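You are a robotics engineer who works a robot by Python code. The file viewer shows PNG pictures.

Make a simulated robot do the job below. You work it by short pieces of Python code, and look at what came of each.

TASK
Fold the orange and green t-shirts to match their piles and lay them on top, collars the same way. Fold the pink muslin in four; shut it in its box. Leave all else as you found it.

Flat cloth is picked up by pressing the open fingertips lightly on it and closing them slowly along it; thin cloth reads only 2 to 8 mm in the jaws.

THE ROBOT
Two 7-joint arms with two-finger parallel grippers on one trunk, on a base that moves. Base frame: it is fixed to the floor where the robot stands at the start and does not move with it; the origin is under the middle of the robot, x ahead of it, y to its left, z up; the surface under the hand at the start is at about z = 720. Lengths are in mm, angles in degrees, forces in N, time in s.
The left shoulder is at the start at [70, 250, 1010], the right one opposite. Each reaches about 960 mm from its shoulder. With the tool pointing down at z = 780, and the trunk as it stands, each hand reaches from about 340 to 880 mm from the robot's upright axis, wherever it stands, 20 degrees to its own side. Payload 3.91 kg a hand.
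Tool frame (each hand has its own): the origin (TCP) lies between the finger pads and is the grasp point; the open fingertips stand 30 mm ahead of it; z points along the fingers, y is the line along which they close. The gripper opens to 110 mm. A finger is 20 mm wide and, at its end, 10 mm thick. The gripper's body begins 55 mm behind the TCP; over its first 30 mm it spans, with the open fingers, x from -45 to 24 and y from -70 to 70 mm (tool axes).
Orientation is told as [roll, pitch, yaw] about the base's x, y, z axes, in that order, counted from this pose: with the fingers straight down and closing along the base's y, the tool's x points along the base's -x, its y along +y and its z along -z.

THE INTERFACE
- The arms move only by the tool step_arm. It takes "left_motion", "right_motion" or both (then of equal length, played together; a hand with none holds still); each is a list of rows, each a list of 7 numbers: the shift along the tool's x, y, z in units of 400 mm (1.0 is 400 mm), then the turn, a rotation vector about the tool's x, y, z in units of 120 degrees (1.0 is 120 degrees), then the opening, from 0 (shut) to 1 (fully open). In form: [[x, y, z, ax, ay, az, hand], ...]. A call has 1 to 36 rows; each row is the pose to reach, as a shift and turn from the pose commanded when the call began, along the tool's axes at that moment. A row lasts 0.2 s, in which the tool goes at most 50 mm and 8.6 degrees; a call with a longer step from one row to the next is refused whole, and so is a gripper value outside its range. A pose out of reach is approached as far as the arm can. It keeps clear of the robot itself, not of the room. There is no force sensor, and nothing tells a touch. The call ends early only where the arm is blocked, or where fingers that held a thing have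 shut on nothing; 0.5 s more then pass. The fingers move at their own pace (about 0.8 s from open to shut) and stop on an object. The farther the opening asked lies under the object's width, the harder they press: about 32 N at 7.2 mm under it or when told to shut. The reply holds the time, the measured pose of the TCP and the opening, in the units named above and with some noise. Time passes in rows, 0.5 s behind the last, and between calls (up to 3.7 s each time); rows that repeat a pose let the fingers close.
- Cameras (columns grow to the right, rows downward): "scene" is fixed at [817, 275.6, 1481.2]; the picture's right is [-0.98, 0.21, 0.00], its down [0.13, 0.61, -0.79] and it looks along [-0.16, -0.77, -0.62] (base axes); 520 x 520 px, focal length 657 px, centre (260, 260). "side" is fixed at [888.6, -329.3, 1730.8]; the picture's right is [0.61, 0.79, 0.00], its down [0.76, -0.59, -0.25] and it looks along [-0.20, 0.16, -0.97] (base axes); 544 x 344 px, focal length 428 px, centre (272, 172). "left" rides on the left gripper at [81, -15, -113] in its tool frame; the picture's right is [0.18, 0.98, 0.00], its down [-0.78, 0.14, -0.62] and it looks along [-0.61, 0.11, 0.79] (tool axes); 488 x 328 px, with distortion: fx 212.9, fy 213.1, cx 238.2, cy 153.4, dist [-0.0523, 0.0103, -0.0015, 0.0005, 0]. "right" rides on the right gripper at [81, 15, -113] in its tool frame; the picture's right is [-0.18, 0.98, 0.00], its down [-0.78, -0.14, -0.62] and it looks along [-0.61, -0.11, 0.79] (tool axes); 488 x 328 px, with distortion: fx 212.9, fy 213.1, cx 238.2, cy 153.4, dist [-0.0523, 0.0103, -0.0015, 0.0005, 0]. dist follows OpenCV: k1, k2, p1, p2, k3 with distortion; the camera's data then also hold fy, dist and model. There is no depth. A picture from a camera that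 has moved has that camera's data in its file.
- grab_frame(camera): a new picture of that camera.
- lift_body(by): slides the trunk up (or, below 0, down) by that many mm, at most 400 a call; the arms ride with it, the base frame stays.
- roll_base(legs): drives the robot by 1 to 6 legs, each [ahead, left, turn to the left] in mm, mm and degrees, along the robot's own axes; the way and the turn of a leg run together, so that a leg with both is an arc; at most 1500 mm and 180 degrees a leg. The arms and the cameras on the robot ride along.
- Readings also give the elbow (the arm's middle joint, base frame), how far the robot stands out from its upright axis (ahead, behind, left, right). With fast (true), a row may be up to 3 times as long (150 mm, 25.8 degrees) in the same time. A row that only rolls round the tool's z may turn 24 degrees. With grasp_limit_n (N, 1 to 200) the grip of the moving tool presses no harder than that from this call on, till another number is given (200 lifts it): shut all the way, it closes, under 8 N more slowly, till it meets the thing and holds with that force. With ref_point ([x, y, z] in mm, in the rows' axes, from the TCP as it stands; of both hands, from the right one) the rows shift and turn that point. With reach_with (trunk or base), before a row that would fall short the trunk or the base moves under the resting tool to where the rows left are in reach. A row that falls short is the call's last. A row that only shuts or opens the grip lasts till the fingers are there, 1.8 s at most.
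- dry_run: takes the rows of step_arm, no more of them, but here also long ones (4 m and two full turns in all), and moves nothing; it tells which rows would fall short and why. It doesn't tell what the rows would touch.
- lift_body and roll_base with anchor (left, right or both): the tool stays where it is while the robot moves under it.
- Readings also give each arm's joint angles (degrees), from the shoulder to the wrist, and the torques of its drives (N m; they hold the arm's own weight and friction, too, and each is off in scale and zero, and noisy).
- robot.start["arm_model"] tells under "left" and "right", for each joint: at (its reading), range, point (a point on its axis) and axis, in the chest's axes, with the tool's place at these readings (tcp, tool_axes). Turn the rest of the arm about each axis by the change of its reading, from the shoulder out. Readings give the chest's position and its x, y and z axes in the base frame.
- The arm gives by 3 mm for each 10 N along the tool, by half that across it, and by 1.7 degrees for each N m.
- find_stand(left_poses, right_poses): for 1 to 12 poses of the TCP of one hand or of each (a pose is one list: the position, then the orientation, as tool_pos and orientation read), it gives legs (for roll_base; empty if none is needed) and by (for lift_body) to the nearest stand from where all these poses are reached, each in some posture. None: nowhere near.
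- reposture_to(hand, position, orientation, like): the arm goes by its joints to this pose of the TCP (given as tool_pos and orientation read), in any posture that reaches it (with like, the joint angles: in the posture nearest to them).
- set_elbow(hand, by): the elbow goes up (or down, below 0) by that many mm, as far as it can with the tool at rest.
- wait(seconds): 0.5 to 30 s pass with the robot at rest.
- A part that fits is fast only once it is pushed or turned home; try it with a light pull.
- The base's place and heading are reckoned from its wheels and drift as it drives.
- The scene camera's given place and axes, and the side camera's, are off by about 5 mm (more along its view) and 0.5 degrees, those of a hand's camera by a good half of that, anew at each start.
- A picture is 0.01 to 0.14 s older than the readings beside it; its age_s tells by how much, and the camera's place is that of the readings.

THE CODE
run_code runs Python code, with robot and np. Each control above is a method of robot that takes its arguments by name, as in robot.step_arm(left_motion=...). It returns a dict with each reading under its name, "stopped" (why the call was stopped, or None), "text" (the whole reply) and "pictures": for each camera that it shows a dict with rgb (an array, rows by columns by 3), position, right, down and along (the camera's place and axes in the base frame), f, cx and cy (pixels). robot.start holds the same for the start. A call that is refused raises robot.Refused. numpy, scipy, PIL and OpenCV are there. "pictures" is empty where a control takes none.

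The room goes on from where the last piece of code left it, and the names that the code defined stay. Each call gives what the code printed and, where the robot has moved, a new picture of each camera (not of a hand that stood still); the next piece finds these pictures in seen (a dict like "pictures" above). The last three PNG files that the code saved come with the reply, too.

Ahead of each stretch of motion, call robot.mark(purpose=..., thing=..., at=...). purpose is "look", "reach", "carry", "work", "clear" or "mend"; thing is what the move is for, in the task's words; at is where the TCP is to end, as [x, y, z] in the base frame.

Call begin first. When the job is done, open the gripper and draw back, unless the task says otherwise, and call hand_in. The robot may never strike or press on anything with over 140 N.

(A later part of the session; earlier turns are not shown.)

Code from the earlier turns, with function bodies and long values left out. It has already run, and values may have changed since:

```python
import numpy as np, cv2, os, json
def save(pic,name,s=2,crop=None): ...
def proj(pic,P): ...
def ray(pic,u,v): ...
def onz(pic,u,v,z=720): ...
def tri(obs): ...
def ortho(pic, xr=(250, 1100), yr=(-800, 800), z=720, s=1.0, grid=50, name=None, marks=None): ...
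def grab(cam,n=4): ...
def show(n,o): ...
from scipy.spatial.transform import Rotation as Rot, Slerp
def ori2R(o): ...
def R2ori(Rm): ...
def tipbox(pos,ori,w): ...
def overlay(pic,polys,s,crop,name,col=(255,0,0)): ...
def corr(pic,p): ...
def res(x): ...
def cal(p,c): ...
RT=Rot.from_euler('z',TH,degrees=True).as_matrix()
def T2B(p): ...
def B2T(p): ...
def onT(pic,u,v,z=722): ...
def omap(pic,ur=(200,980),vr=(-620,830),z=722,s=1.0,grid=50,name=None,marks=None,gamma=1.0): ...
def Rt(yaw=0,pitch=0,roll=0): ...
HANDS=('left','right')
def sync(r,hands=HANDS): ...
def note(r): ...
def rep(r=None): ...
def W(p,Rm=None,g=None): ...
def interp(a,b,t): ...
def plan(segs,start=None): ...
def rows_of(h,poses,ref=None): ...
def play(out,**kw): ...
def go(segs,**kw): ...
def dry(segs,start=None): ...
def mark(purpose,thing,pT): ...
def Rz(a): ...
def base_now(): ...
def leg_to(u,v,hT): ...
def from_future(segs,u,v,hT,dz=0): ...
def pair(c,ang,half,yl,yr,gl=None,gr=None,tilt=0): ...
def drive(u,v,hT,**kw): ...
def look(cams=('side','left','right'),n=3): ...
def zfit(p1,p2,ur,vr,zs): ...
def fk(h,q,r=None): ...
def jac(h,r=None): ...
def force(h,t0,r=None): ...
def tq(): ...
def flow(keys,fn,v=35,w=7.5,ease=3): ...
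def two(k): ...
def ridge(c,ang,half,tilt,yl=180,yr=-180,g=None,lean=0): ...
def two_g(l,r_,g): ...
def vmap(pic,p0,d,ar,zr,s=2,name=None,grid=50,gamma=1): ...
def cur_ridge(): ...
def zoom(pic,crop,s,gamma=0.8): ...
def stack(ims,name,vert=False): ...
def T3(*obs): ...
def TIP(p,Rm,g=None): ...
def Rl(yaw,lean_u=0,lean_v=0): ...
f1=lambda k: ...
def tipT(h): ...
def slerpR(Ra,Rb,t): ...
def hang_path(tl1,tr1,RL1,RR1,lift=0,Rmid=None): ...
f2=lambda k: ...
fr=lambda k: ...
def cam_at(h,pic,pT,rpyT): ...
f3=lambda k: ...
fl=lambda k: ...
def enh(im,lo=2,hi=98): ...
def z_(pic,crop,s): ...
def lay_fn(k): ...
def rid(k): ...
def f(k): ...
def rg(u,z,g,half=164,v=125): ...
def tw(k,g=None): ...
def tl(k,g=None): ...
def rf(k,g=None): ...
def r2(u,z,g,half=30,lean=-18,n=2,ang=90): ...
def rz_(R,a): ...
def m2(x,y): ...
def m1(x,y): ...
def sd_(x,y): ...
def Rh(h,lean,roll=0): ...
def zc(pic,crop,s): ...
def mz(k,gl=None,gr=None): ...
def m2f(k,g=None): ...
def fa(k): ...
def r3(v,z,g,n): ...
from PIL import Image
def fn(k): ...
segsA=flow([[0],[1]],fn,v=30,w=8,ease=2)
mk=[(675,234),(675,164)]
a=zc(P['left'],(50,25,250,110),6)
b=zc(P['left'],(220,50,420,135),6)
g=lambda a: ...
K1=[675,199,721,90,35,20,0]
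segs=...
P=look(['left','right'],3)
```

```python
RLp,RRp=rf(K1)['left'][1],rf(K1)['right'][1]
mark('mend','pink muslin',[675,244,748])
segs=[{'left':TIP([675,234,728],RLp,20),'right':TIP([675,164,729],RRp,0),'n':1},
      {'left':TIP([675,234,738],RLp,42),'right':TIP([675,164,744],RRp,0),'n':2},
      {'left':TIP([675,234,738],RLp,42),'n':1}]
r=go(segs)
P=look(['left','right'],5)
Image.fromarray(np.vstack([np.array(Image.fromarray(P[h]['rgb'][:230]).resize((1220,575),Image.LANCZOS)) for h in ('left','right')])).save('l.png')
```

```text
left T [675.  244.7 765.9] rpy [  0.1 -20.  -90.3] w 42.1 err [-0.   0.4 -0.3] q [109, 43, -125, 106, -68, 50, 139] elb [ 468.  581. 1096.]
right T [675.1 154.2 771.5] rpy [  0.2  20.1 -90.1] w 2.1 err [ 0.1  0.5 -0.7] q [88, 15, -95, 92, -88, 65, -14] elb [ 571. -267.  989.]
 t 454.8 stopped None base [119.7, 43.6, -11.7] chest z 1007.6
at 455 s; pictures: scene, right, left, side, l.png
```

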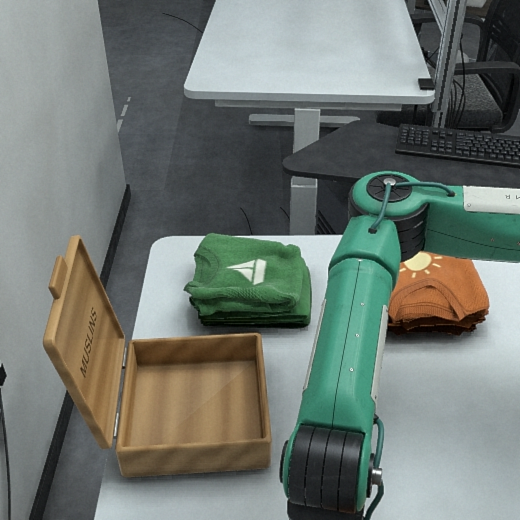

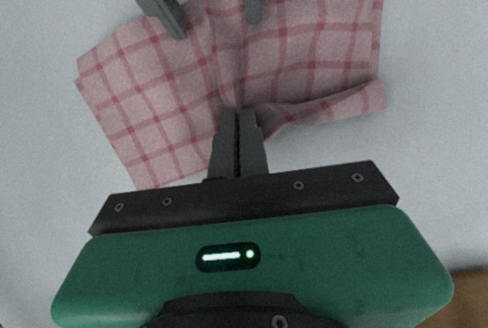

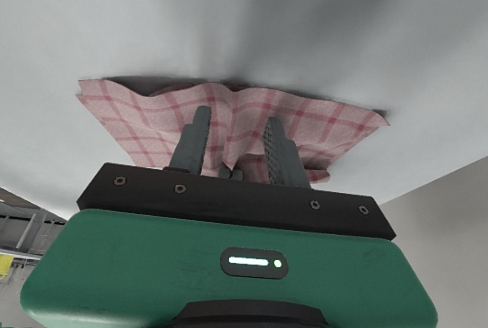

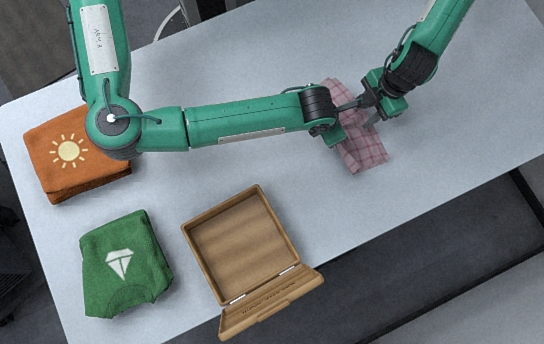

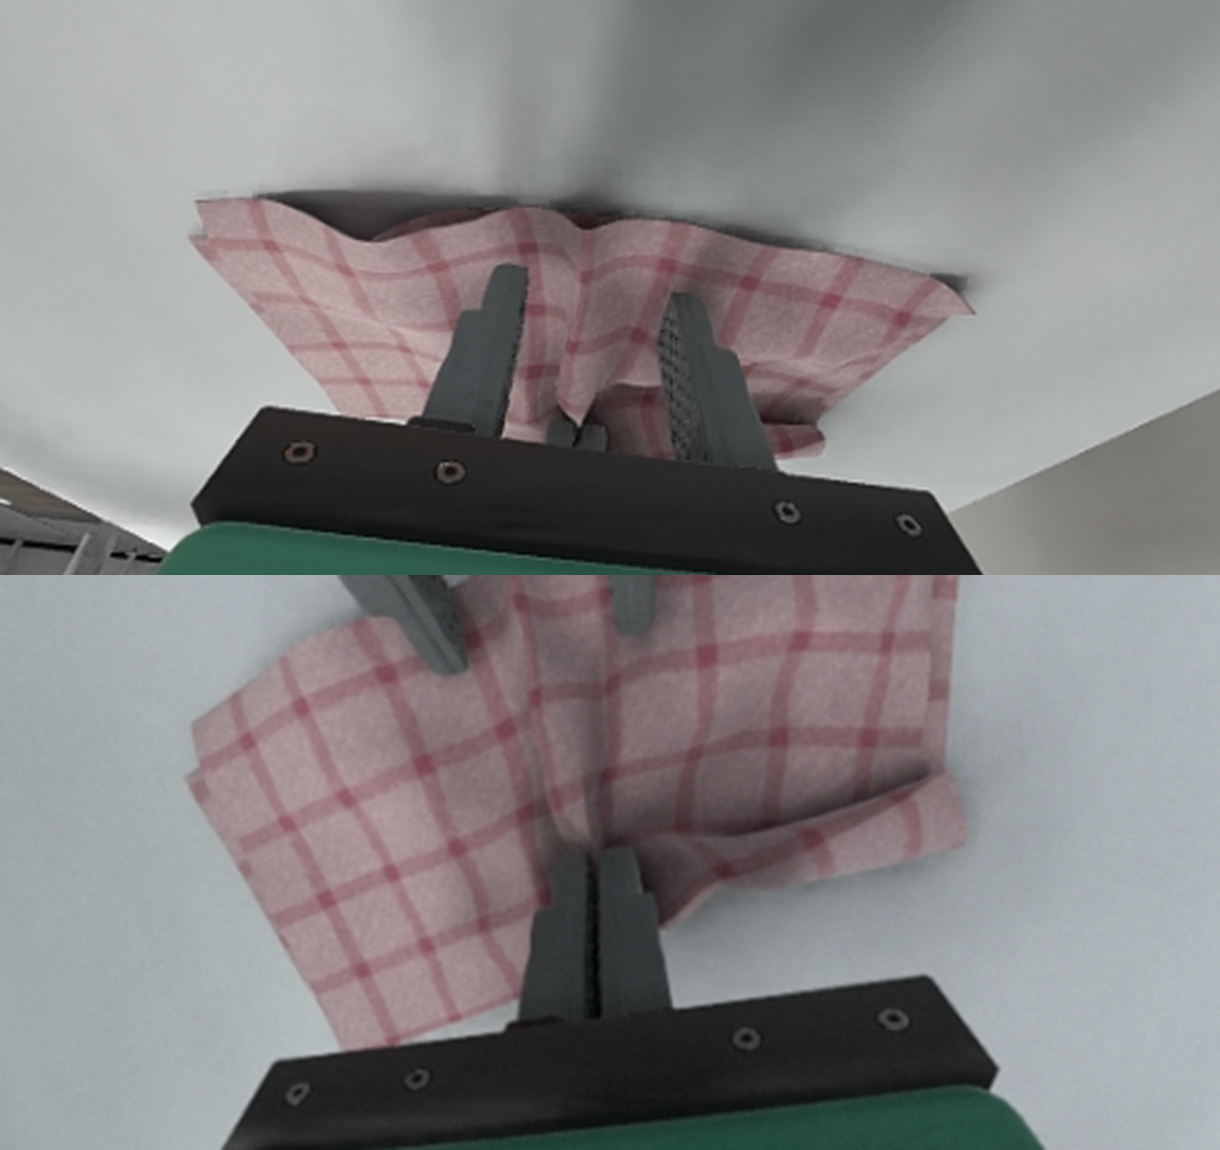

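```python
P=look(['left','right','side'],10)
g=lambda a,e=0.6:((a/255.)**e*255).astype(np.uint8)
a=zc(P['left'],(65,65,245,180),6); b=zc(P['left'],(215,70,395,185),6)
Image.fromarray(np.vstack([g(a),g(b)])).save('l.png')
Image.fromarray(g(zc(P['right'],(170,0,400,150),5),0.8)).save('r.png')
Image.fromarray(omap(P['side'],(500,840),(90,310),z=723,s=3.0)).save('m.png')
```

```text
at 455 s; pictures: l.png, r.png, m.png
```

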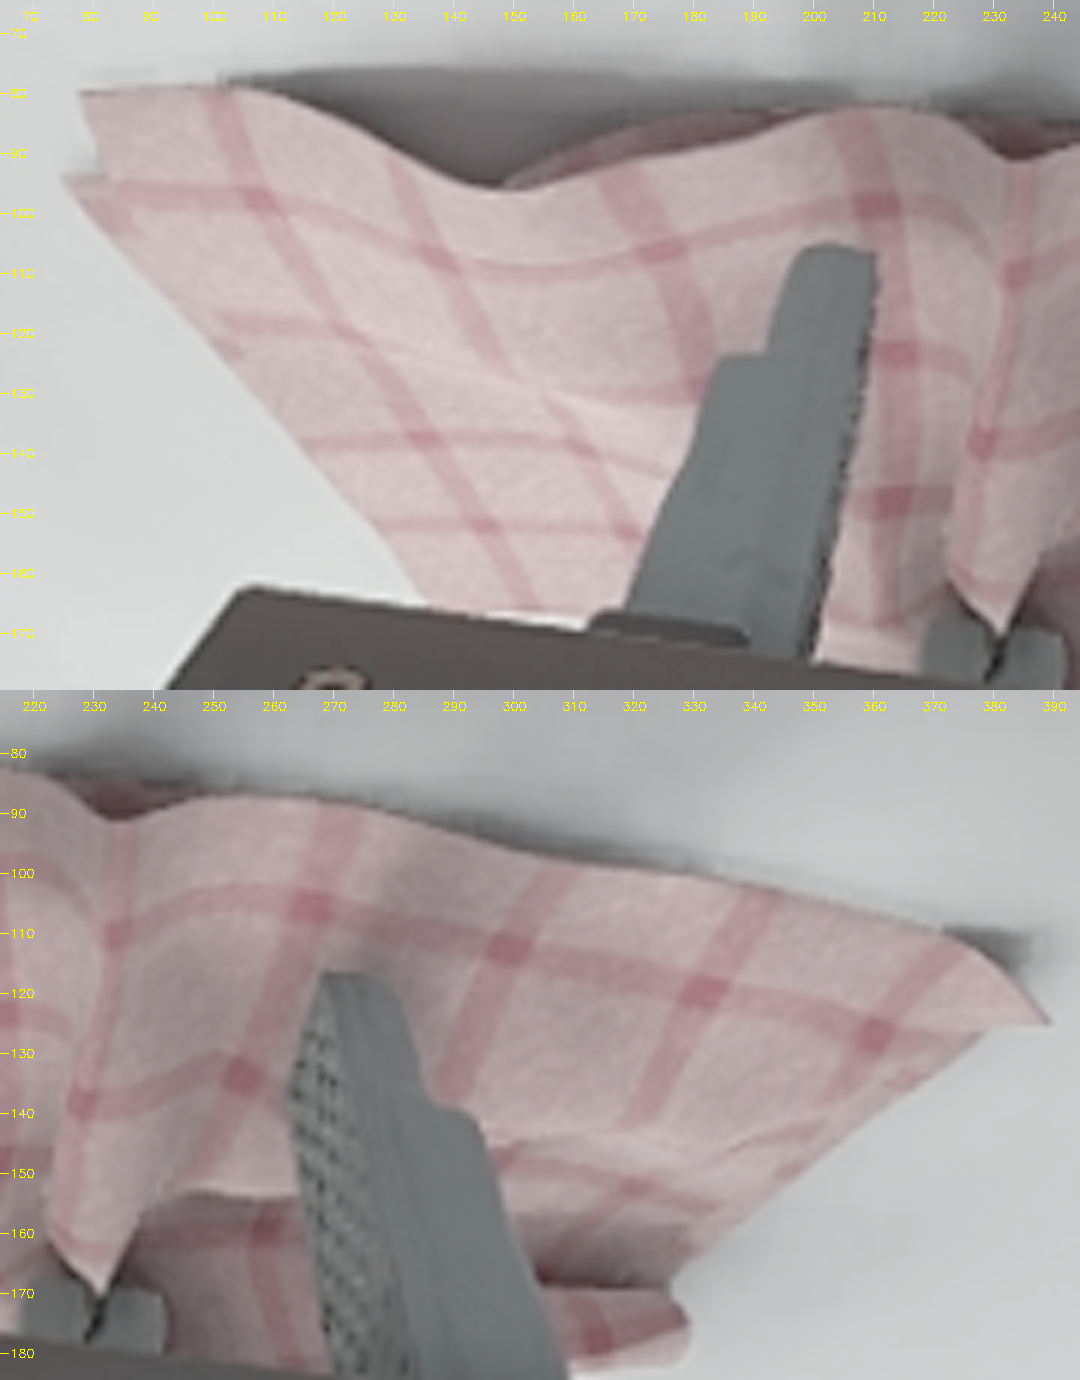

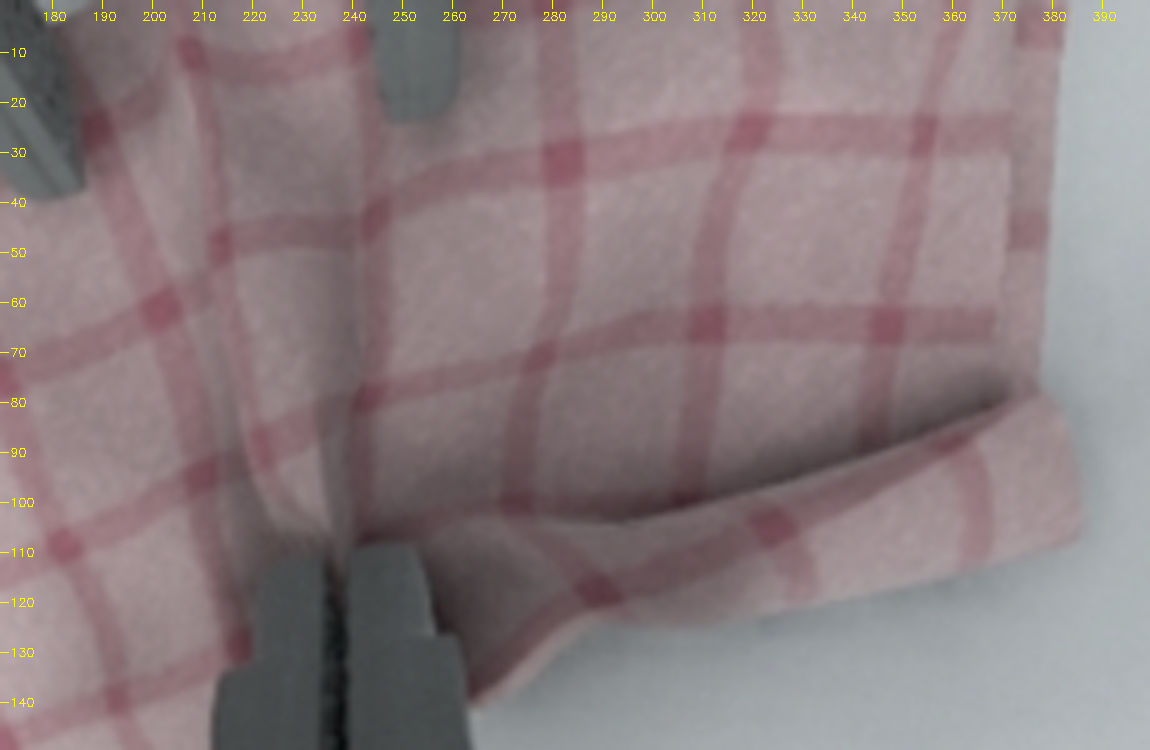

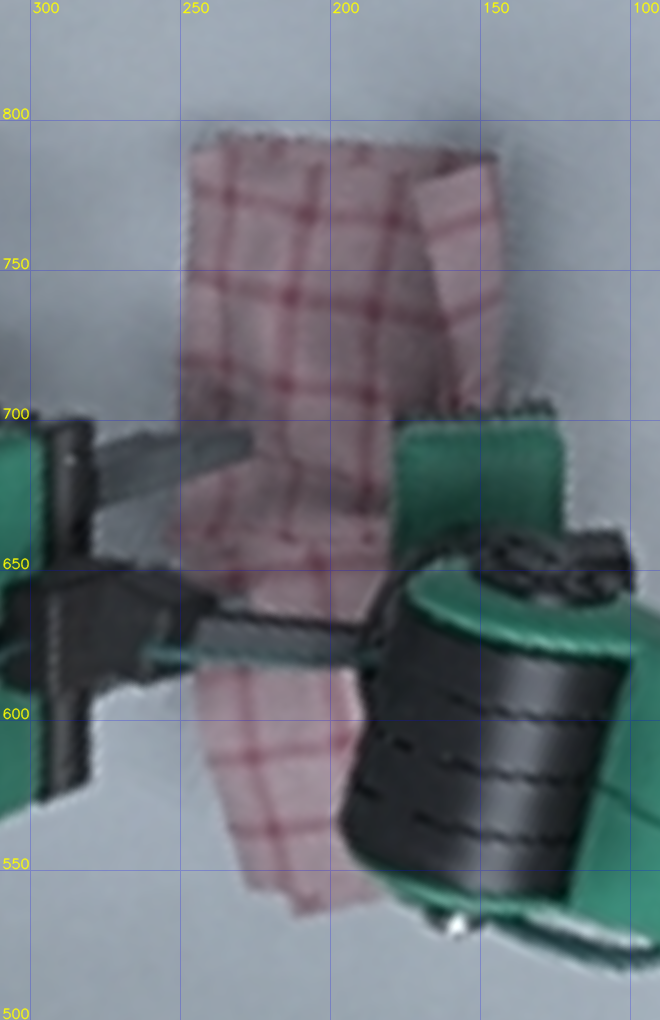

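```python
mark('mend','pink muslin',[673,239,747])
segs=[{'left':TIP([673,229,733],RLp,56),'n':1},
      {'left':TIP([673,229,724],RLp,56),'n':1},
      {'left':TIP([673,229,719],RLp,56),'n':2},
      {'left':TIP([673,229,719],RLp,0),'n':11},
      {'left':TIP([673,229,719],RLp,0),'n':2}]
r=go(segs)
segs=[{'left':TIP([673,229,728],RLp,0),'n':1},{'left':TIP([673,229,744],RLp,0),'n':2}]
r=go(segs)
P=look(['left','right'],5)
Image.fromarray(np.vstack([g(np.array(Image.fromarray(P[h]['rgb'][:230]).resize((1220,575),Image.LANCZOS)),0.8) for h in ('left','right')])).save('l.png')
```

```text
left T [673.5 238.8 752.4] rpy [  0.  -20.3 -90.1] w 5.5 err [ 0.5 -0.4  5.2] q [108, 42, -125, 106, -69, 48, 140] elb [ 474.  577. 1089.]
right T [674.8 153.8 772. ] rpy [  0.3  20.1 -90.1] w 2.1 err [-0.2  0.  -0.2] q [88, 15, -95, 92, -88, 65, -14] elb [ 571. -267.  989.]
 t 463.3 stopped None base [119.7, 43.6, -11.7] chest z 1007.8
left T [672.6 239.2 772.2] rpy [  0.2 -20.2 -90.1] w 2.8 err [-0.4 -0.1  0. ] q [109, 43, -124, 107, -68, 50, 140] elb [ 469.  580. 1098.]
right T [675.1 153.9 771.9] rpy [  0.3  20.1 -90.1] w 2.1 err [ 0.1  0.2 -0.3] q [88, 15, -95, 92, -88, 65, -14] elb [ 571. -267.  990.]
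 t 464.5 stopped None base [119.7, 43.6, -11.7] chest z 1007.9
at 465 s; pictures: scene, left, side, l.png
```

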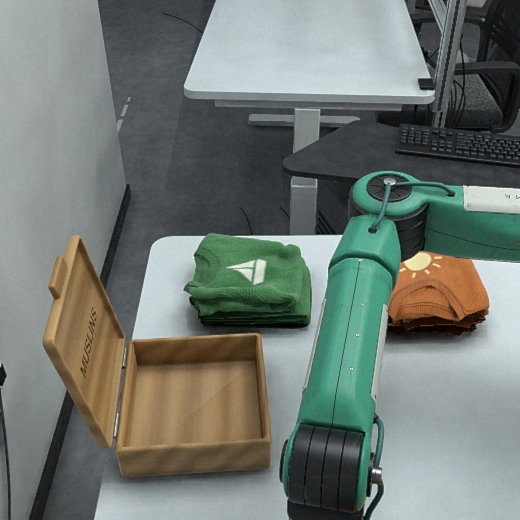

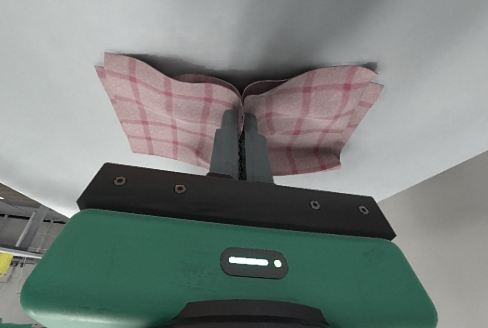

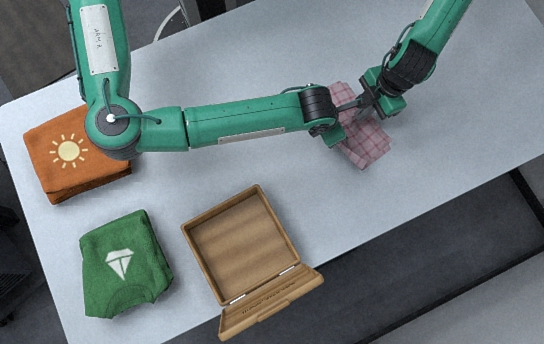

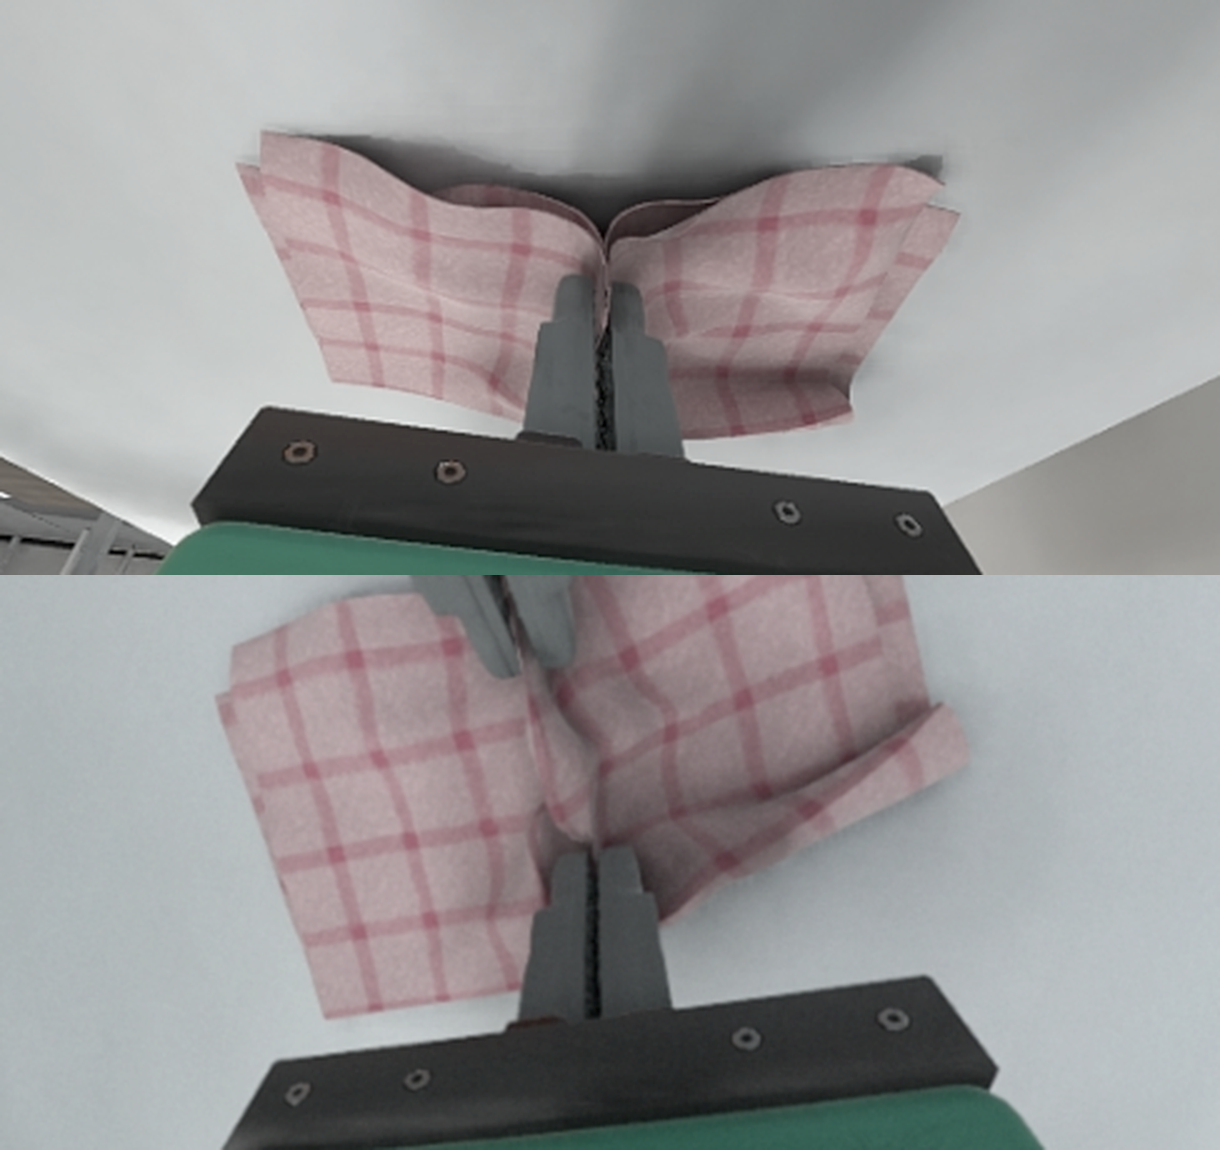

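```python
mark('work','pink muslin',[675,199,905])
def fn(k):
    t=k[0]
    return {'left':TIP([673+1*t,229+1*t,744+126*t],RLp,0),'right':TIP([675-1*t,164-1*t,744+138*t],RRp,0)}
segs=flow([[0],[1]],fn,v=22,ease=2)
r=go(segs)
P=look(['left','right','side'],5)
Image.fromarray(np.vstack([g(np.array(Image.fromarray(P[h]['rgb'][:230]).resize((1220,575),Image.LANCZOS)),0.8) for h in ('left','right')])).save('l.png')
Image.fromarray(zc(P['side'],(310,50,430,170),7)).save('m.png')
```

```text
left T [674.  240.5 898. ] rpy [  0.1 -20.2 -90.1] w 2.8 err [ 0.   0.2 -0.2] q [120, 45, -119, 106, -59, 62, 140] elb [ 440.  589. 1148.]
right T [673.6 153.2 910. ] rpy [  0.3  19.9 -90. ] w 2.1 err [-0.4  0.5 -0.2] q [98, 16, -88, 92, -78, 74, -13] elb [ 567. -268. 1063.]
 t 466.8 stopped None base [119.7, 43.6, -11.7] chest z 1008.3
at 467 s; pictures: scene, right, left, side, l.png, m.png
```

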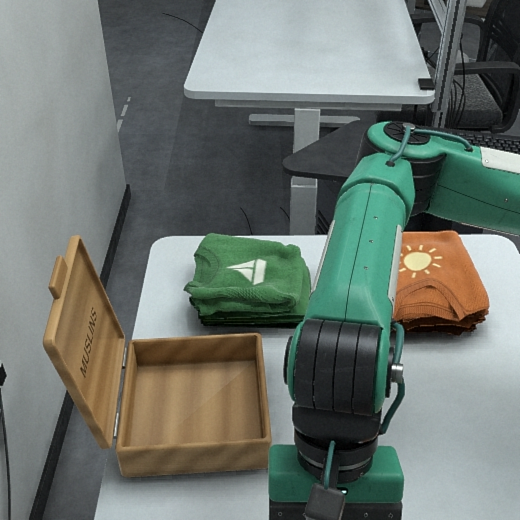

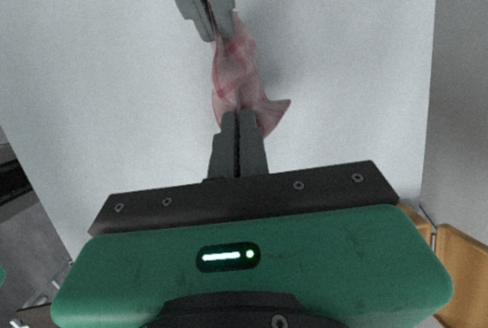

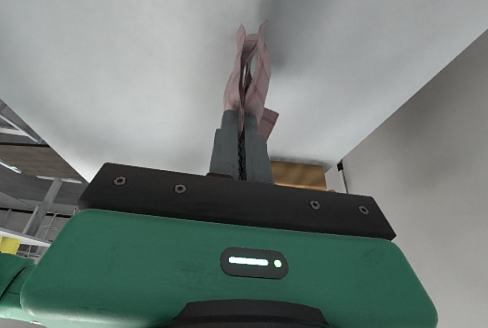

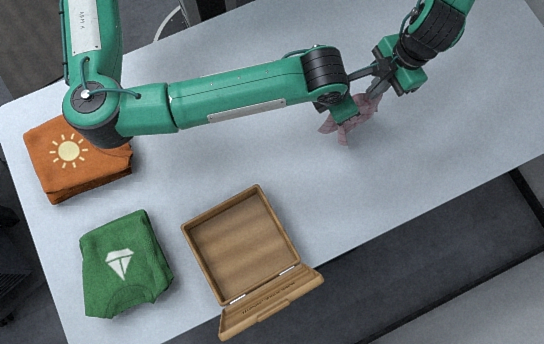

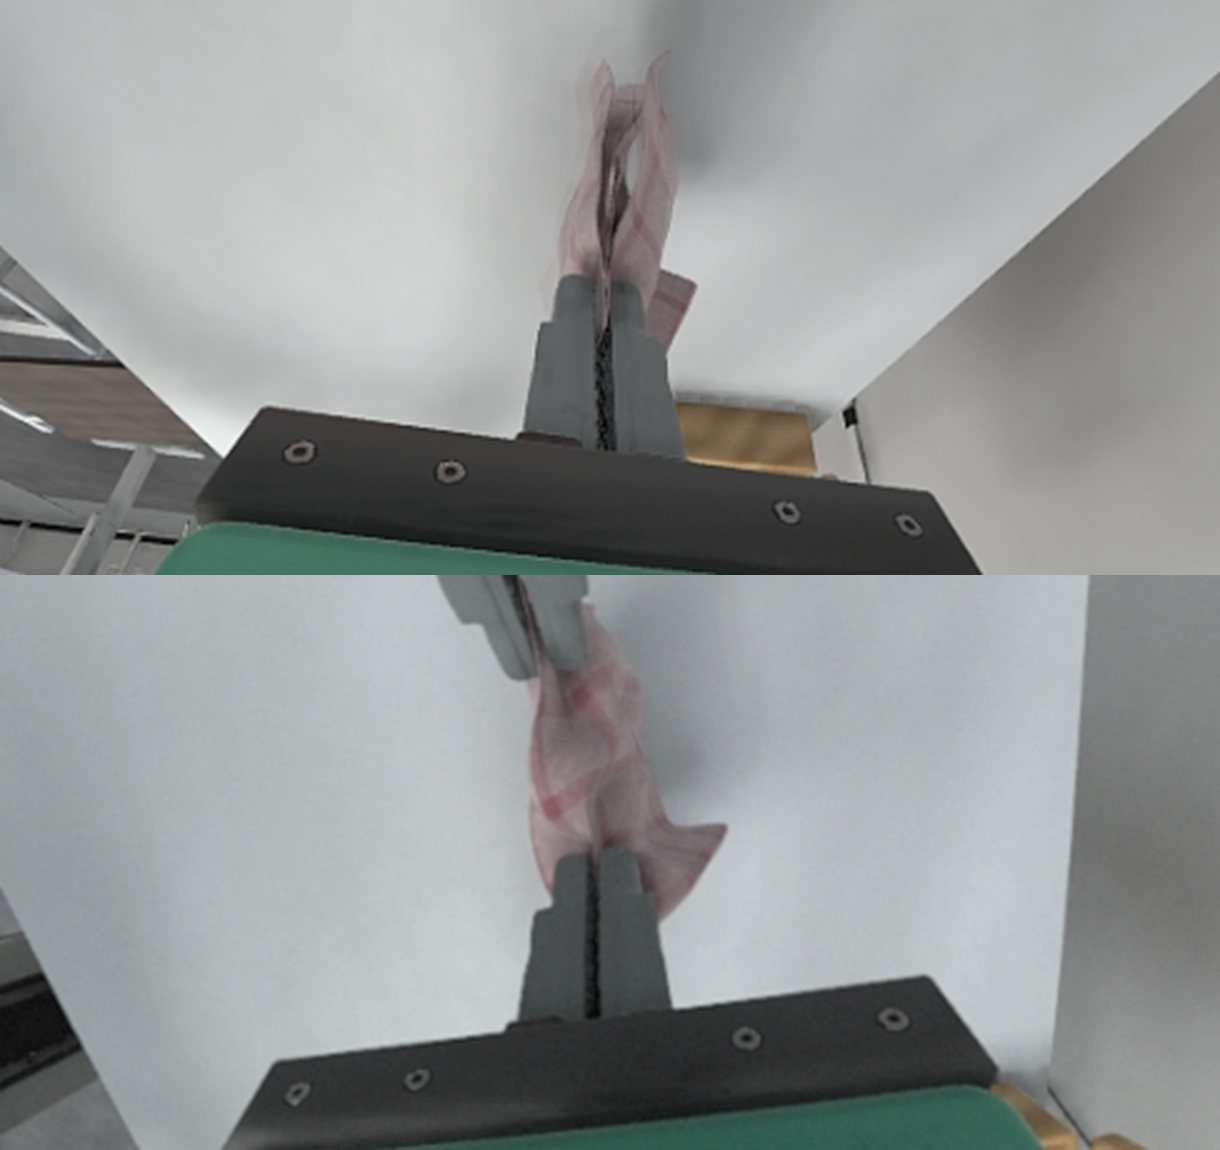

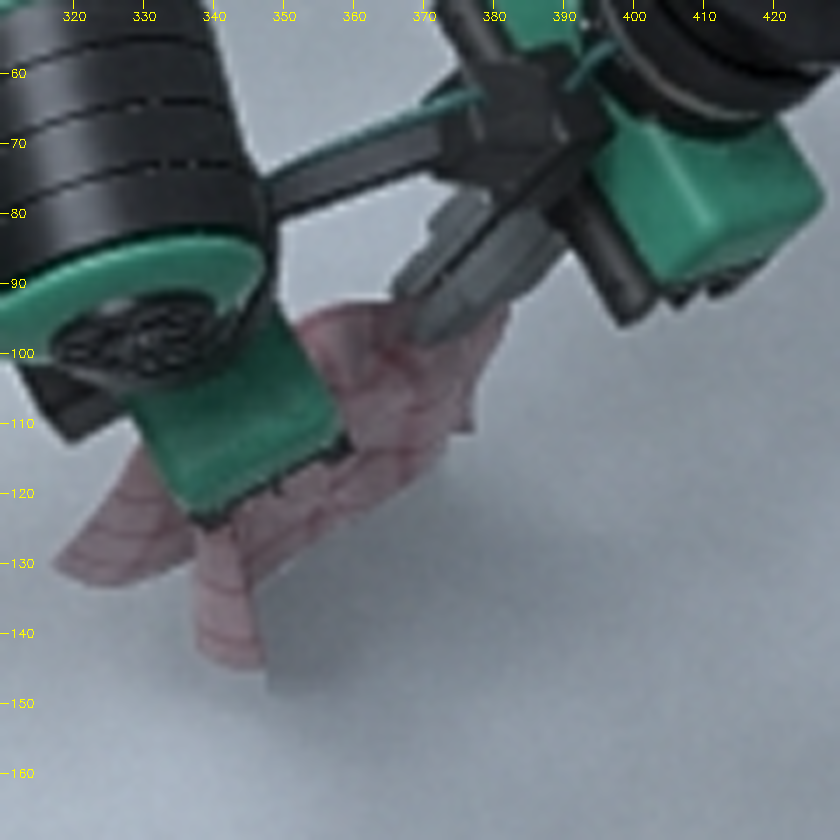

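```python
P=look(['left','right','side'],6)
Image.fromarray(np.hstack([g(zc(P['left'],(200,5,300,150),6),0.8),g(zc(P['right'],(200,5,300,150),6),0.8)])).save('l.png')
Image.fromarray(np.hstack([zc(P['side'],(310,80,400,160),7),cv2.resize(vmap(P['side'],(680,0),(0,1),(90,290),(720,920),s=2.8),(560,560))])).save('m.png')
```

```text
at 467 s; pictures: l.png, m.png
```

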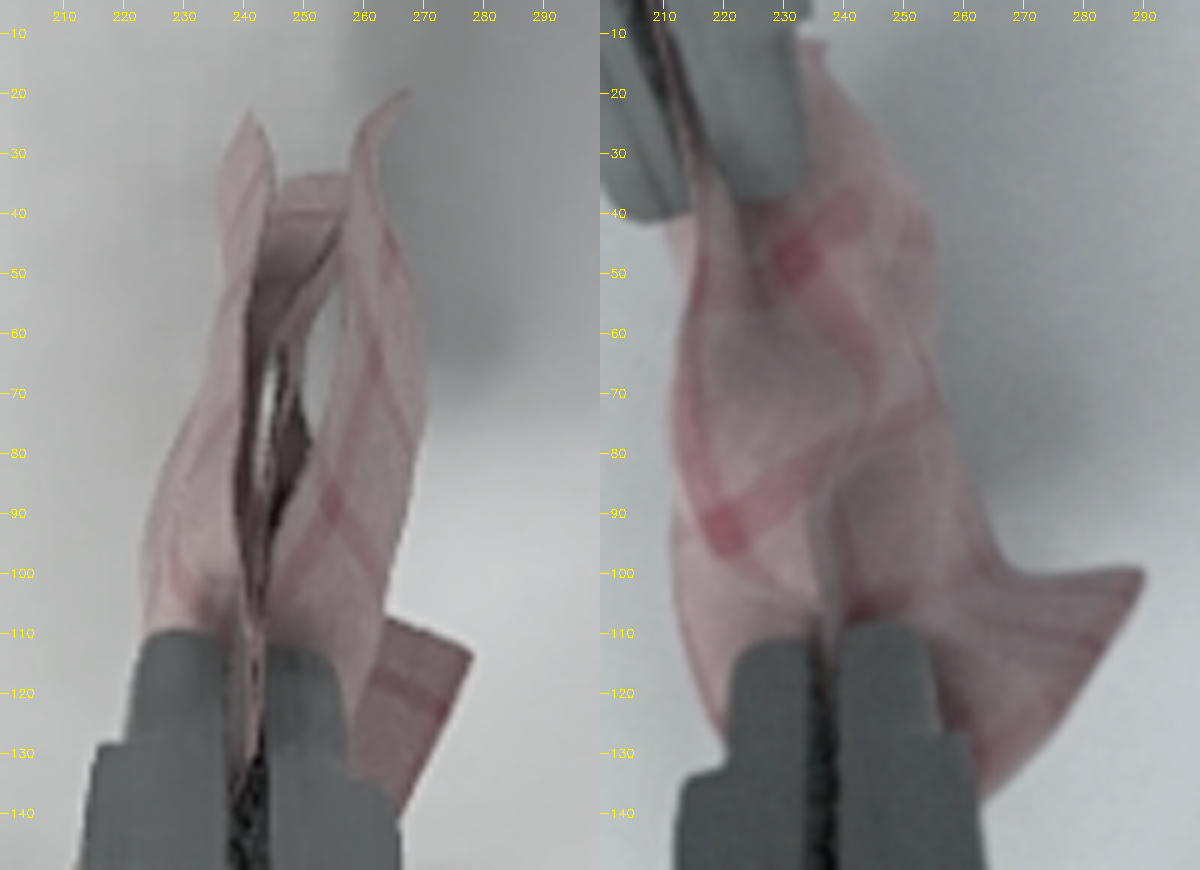

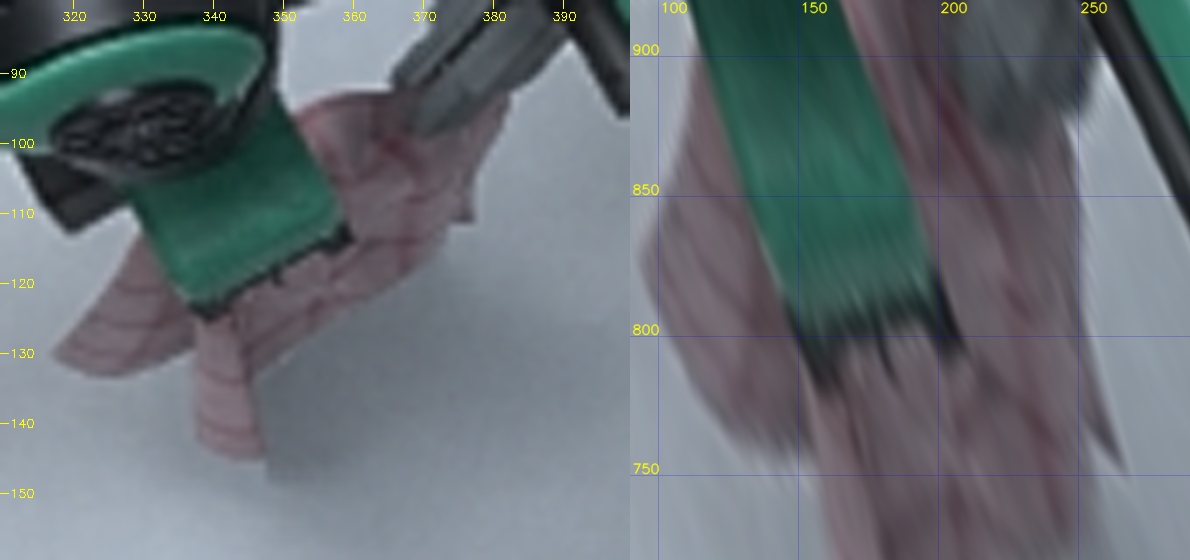

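```python
print('flare tip',T3((P['left'],278,114),(P['right'],290,100),(P['side'],347,144)))
print('far top corner',T3((P['left'],268,19),(P['side'],377,111)))
for z in (740,760,780,800): print(z,onT(P['side'],317,130,z),onT(P['side'],326,133,z), onT(P['left'],241,23,z), onT(P['left'],252,34,z))
```

```text
flare tip (array([730.6, 157.6, 781.3]), array([3. , 6. , 6.3]))
far top corner (array([686.3, 260.4, 769.6]), array([3.4, 3.4]))
740 [655.62781989 115.86467276 740.        ] [671.94192141 132.01194643 740.        ] [666.85460176 239.11190691 740.        ] [680.95337626 229.82886274 740.        ]
760 [661.28747042 110.68772641 760.        ] [677.26882828 126.50565907 760.        ] [666.12724655 248.88318598 760.        ] [679.03323133 240.38550933 760.        ]
780 [666.94712094 105.51078007 780.        ] [682.59573515 120.9993717  780.        ] [665.39989134 258.65446504 780.        ] [677.1130864  250.94215593 780.        ]
800 [672.60677147 100.33383372 800.        ] [687.92264202 115.49308433 800.        ] [664.67253614 268.42574411 800.        ] [675.19294148 261.49880252 800.        ]
at 467 s; pictures: none, as the robot has not moved
```

```python
def mf(k,gl=None,gr=None):
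    u,v,z,ang,half,lean,dz=k
    o=ridge([u,v,z],ang,half,20,180,-180,None,lean)
    up=RT@Rz(ang)@Rot.from_euler('x',lean,degrees=True).as_matrix()@np.array([0,0,1.])
    return {'left':(o['left'][0],o['left'][1],gl),'right':(o['right'][0]+dz*up,o['right'][1],gr)}
keys=[[674,196.5,870,90,33.5,0,12],[700,120,905,91,37,-3,15],[780,-60,915,93,37.5,-10,15],[845,-152,908,94,37.5,-15,15]]
segs=flow(keys,mf,v=32,ease=3)
r=dry(segs)
if 'every row' in r['text']:
    mark('carry','pink muslin',[840,-152,945])
    r=go(segs+[segs[-1]]*2)
    P=look(['left','right','side','scene'],3)
    Image.fromarray(np.hstack([g(zc(P['left'],(190,5,310,150),5),0.8),g(zc(P['right'],(190,5,310,150),5),0.8)])).save('l.png')
    Image.fromarray(zc(P['side'],(180,150,330,310),6)).save('m.png')
    Image.fromarray(zc(P['scene'],(60,220,300,480),4)).save('s.png')
```

```text
16 rows: every row is in reach
left T [ 833.4 -106.9  935.1] rpy [ 15.8 -19.5 -91.5] w 2.8 err [-1.  -2.  -0.1] q [111, -8, -112, 53, -60, 59, 146] elb [ 550.  248. 1140.]
right T [ 836.6 -200.8  948.8] rpy [ 15.8  19.4 -80.7] w 2.1 err [-0.5 -0.4 -0.9] q [96, 45, -82, 77, -78, 80, -63] elb [ 477. -447. 1042.]
 t 471.0 stopped None base [119.7, 43.6, -11.7] chest z 1007.2
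at 472 s; pictures: scene, right, left, side, l.png, m.png, s.png
```

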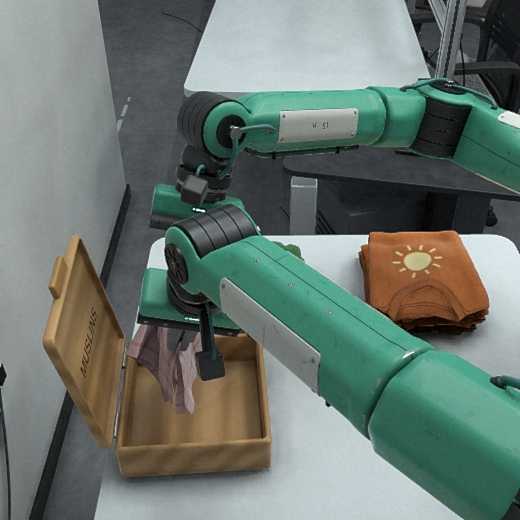

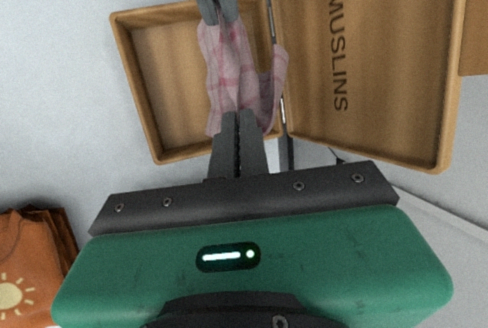

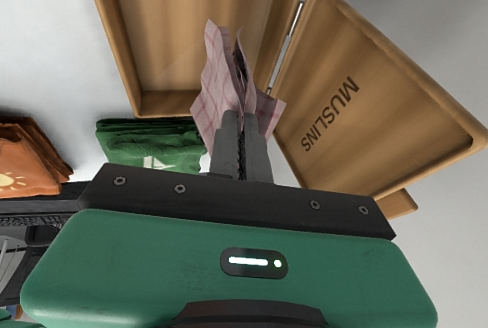

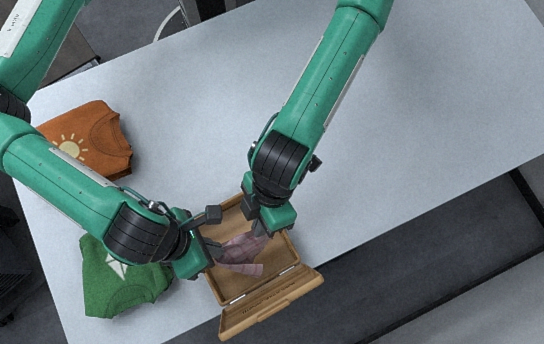

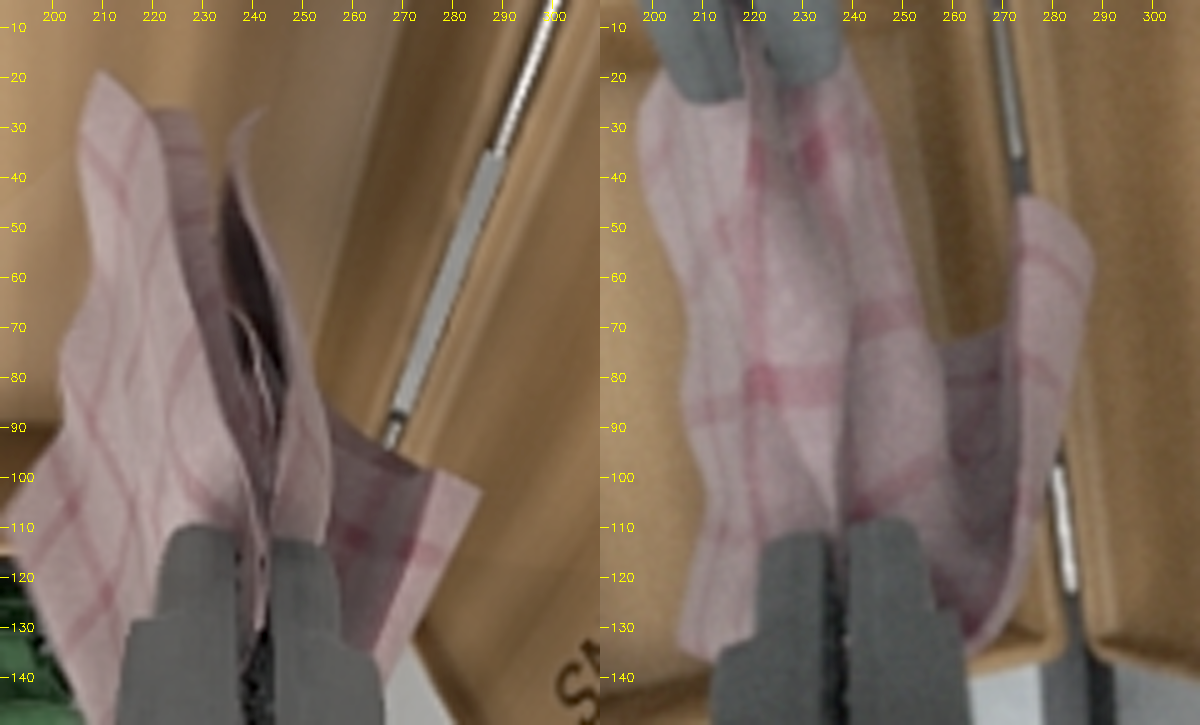

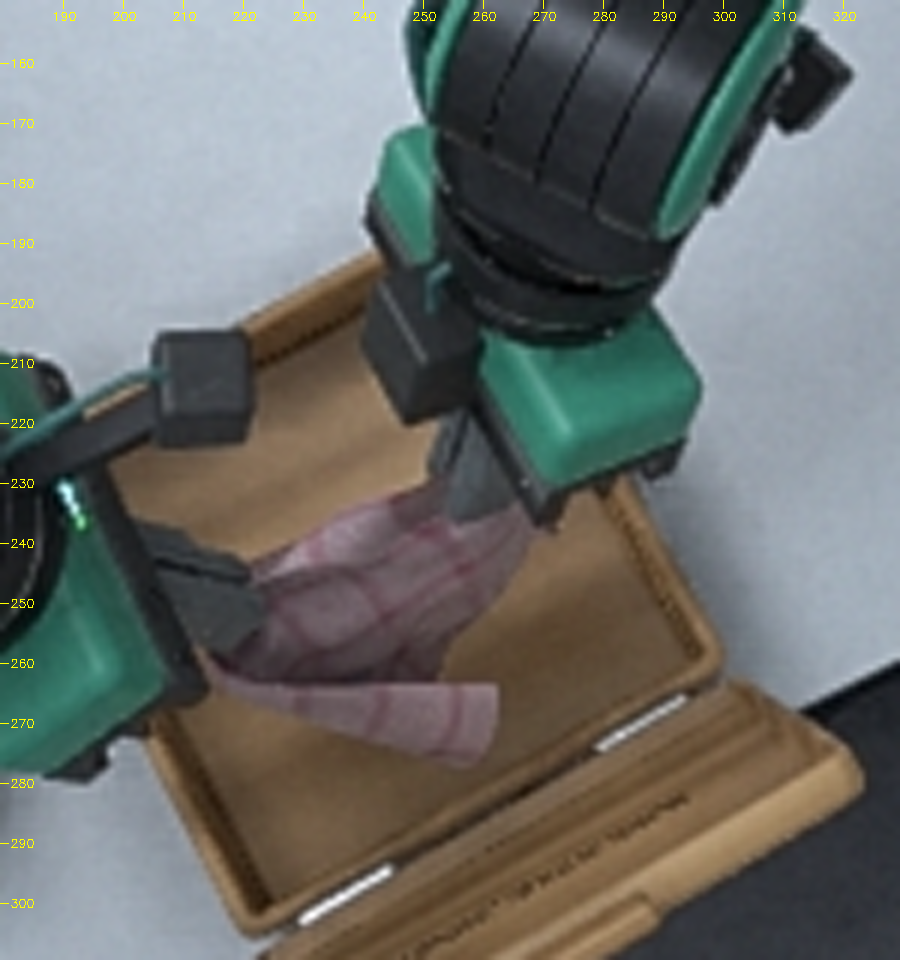

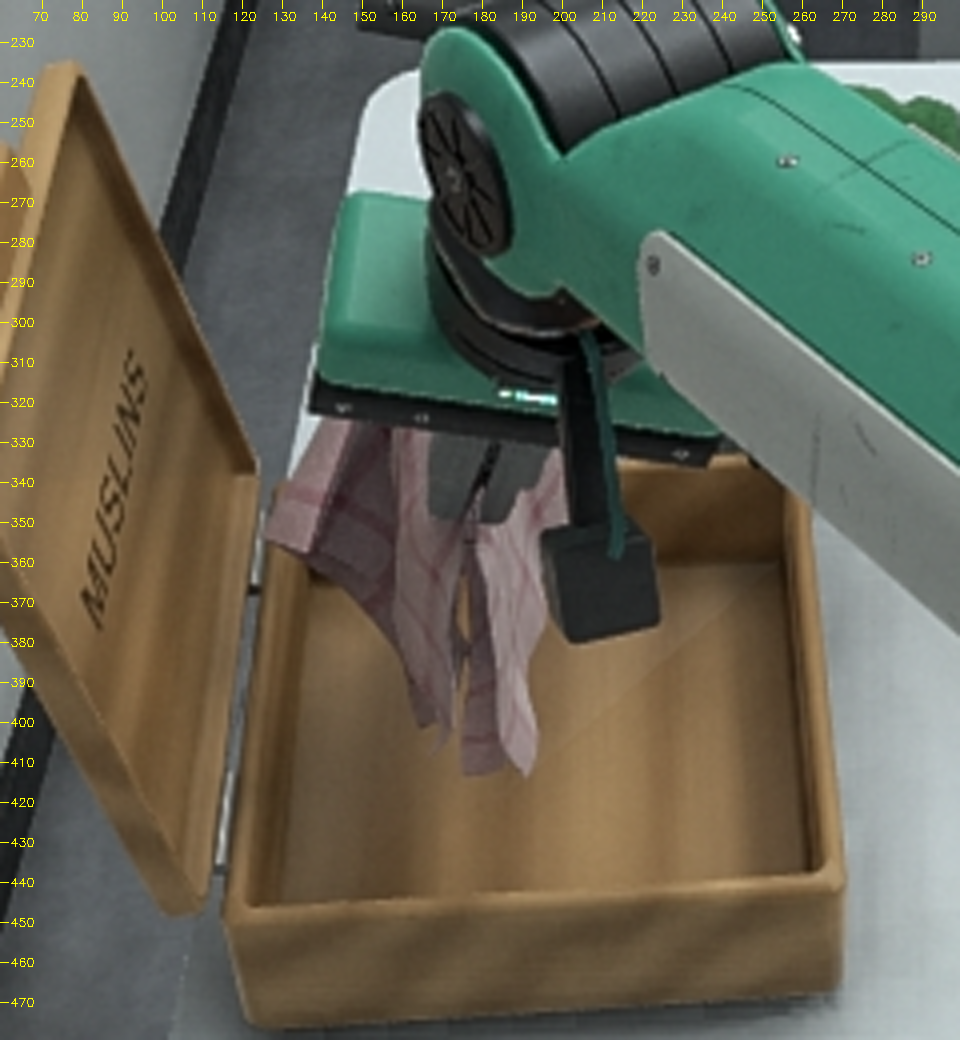

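```python
P=look(['left','right','side','scene'],8)
Image.fromarray(g(zc(P['left'],(195,10,275,135),9),0.6)).save('l.png')
Image.fromarray(g(zc(P['scene'],(120,315,215,425),10),0.7)).save('s.png')
print(robot.start['arm_model']['left'].keys() if isinstance(robot.start['arm_model']['left'],dict) else robot.start['arm_model']['left'])
am=robot.start['arm_model']
for h in HANDS:
    j=am[h]['joints'] if 'joints' in am[h] else None
    print(h,[x['range'] for x in j] if j else am[h])
```

```text
dict_keys(['at', 'range', 'point', 'axis', 'slides', 'tcp', 'tool_axes'])
left {'at': [119.77, 9.36, -95.18, 76.77, -61.52, 96.57, -112.26], 'range': [[-66.0, 170.0], [-23.0, 147.0], [-147.0, 147.0], [2.0, 144.0], [-164.0, 164.0], [-115.0, 115.0], [-172.0, 172.0]], 'point': [[66.2, 176.1, 0.3], [66.2, 251.7, 0.2], [168.8, 271.3, 59.3], [411.8, 297.4, 197.4], [472.1, 196.3, 220.8], [566.7, -35.0, 250.3], [567.0, -35.0, 195.3]], 'axis': [[0.0, -1.0, 0.0017], [-0.4998, 0.0015, 0.8661], [-0.8546, -0.1634, -0.4929], [0.485, 0.0876, -0.8701], [-0.376, 0.9192, -0.1171], [0.9253, 0.3792, 0.0059], [-0.0065, 0.0002, 1.0]], 'slides': [False, False, False, False, False, False, False], 'tcp': [567.9, -35.0, 60.3], 'tool_axes': [[-1.0, -0.0004, -0.0065], [-0.0004, 1.0, -0.0002], [0.0065, -0.0002, -1.0]]}
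right {'at': [143.35, 60.85, -124.04, 89.4, -66.85, 104.68, -156.41], 'range': [[-66.0, 170.0], [-23.0, 147.0], [-147.0, 147.0], [2.0, 144.0], [-164.0, 164.0], [-115.0, 115.0], [-172.0, 172.0]], 'point': [[66.2, -172.7, 0.9], [66.2, -248.3, 1.0], [100.9, -353.0, 48.2], [199.5, -589.3, 163.3], [309.7, -560.0, 201.1], [531.9, -460.7, 264.8], [532.1, -461.2, 209.8]], 'axis': [[0.0, -1.0, 0.0017], [0.8045, -0.001, -0.594], [0.2893, -0.8727, 0.3934], [-0.3763, 0.2742, 0.885], [0.8831, 0.395, 0.2532], [-0.4055, 0.914, -0.0114], [0.0043, -0.0105, -0.9999]], 'slides': [False, False, False, False, False, False, False], 'tcp': [532.7, -462.7, 74.8], 'tool_axes': [[-1.0, -0.006, -0.0043], [-0.0059, 0.9999, -0.0105], [0.0043, -0.0105, -0.9999]]}
at 472 s; pictures: l.png, s.png
```

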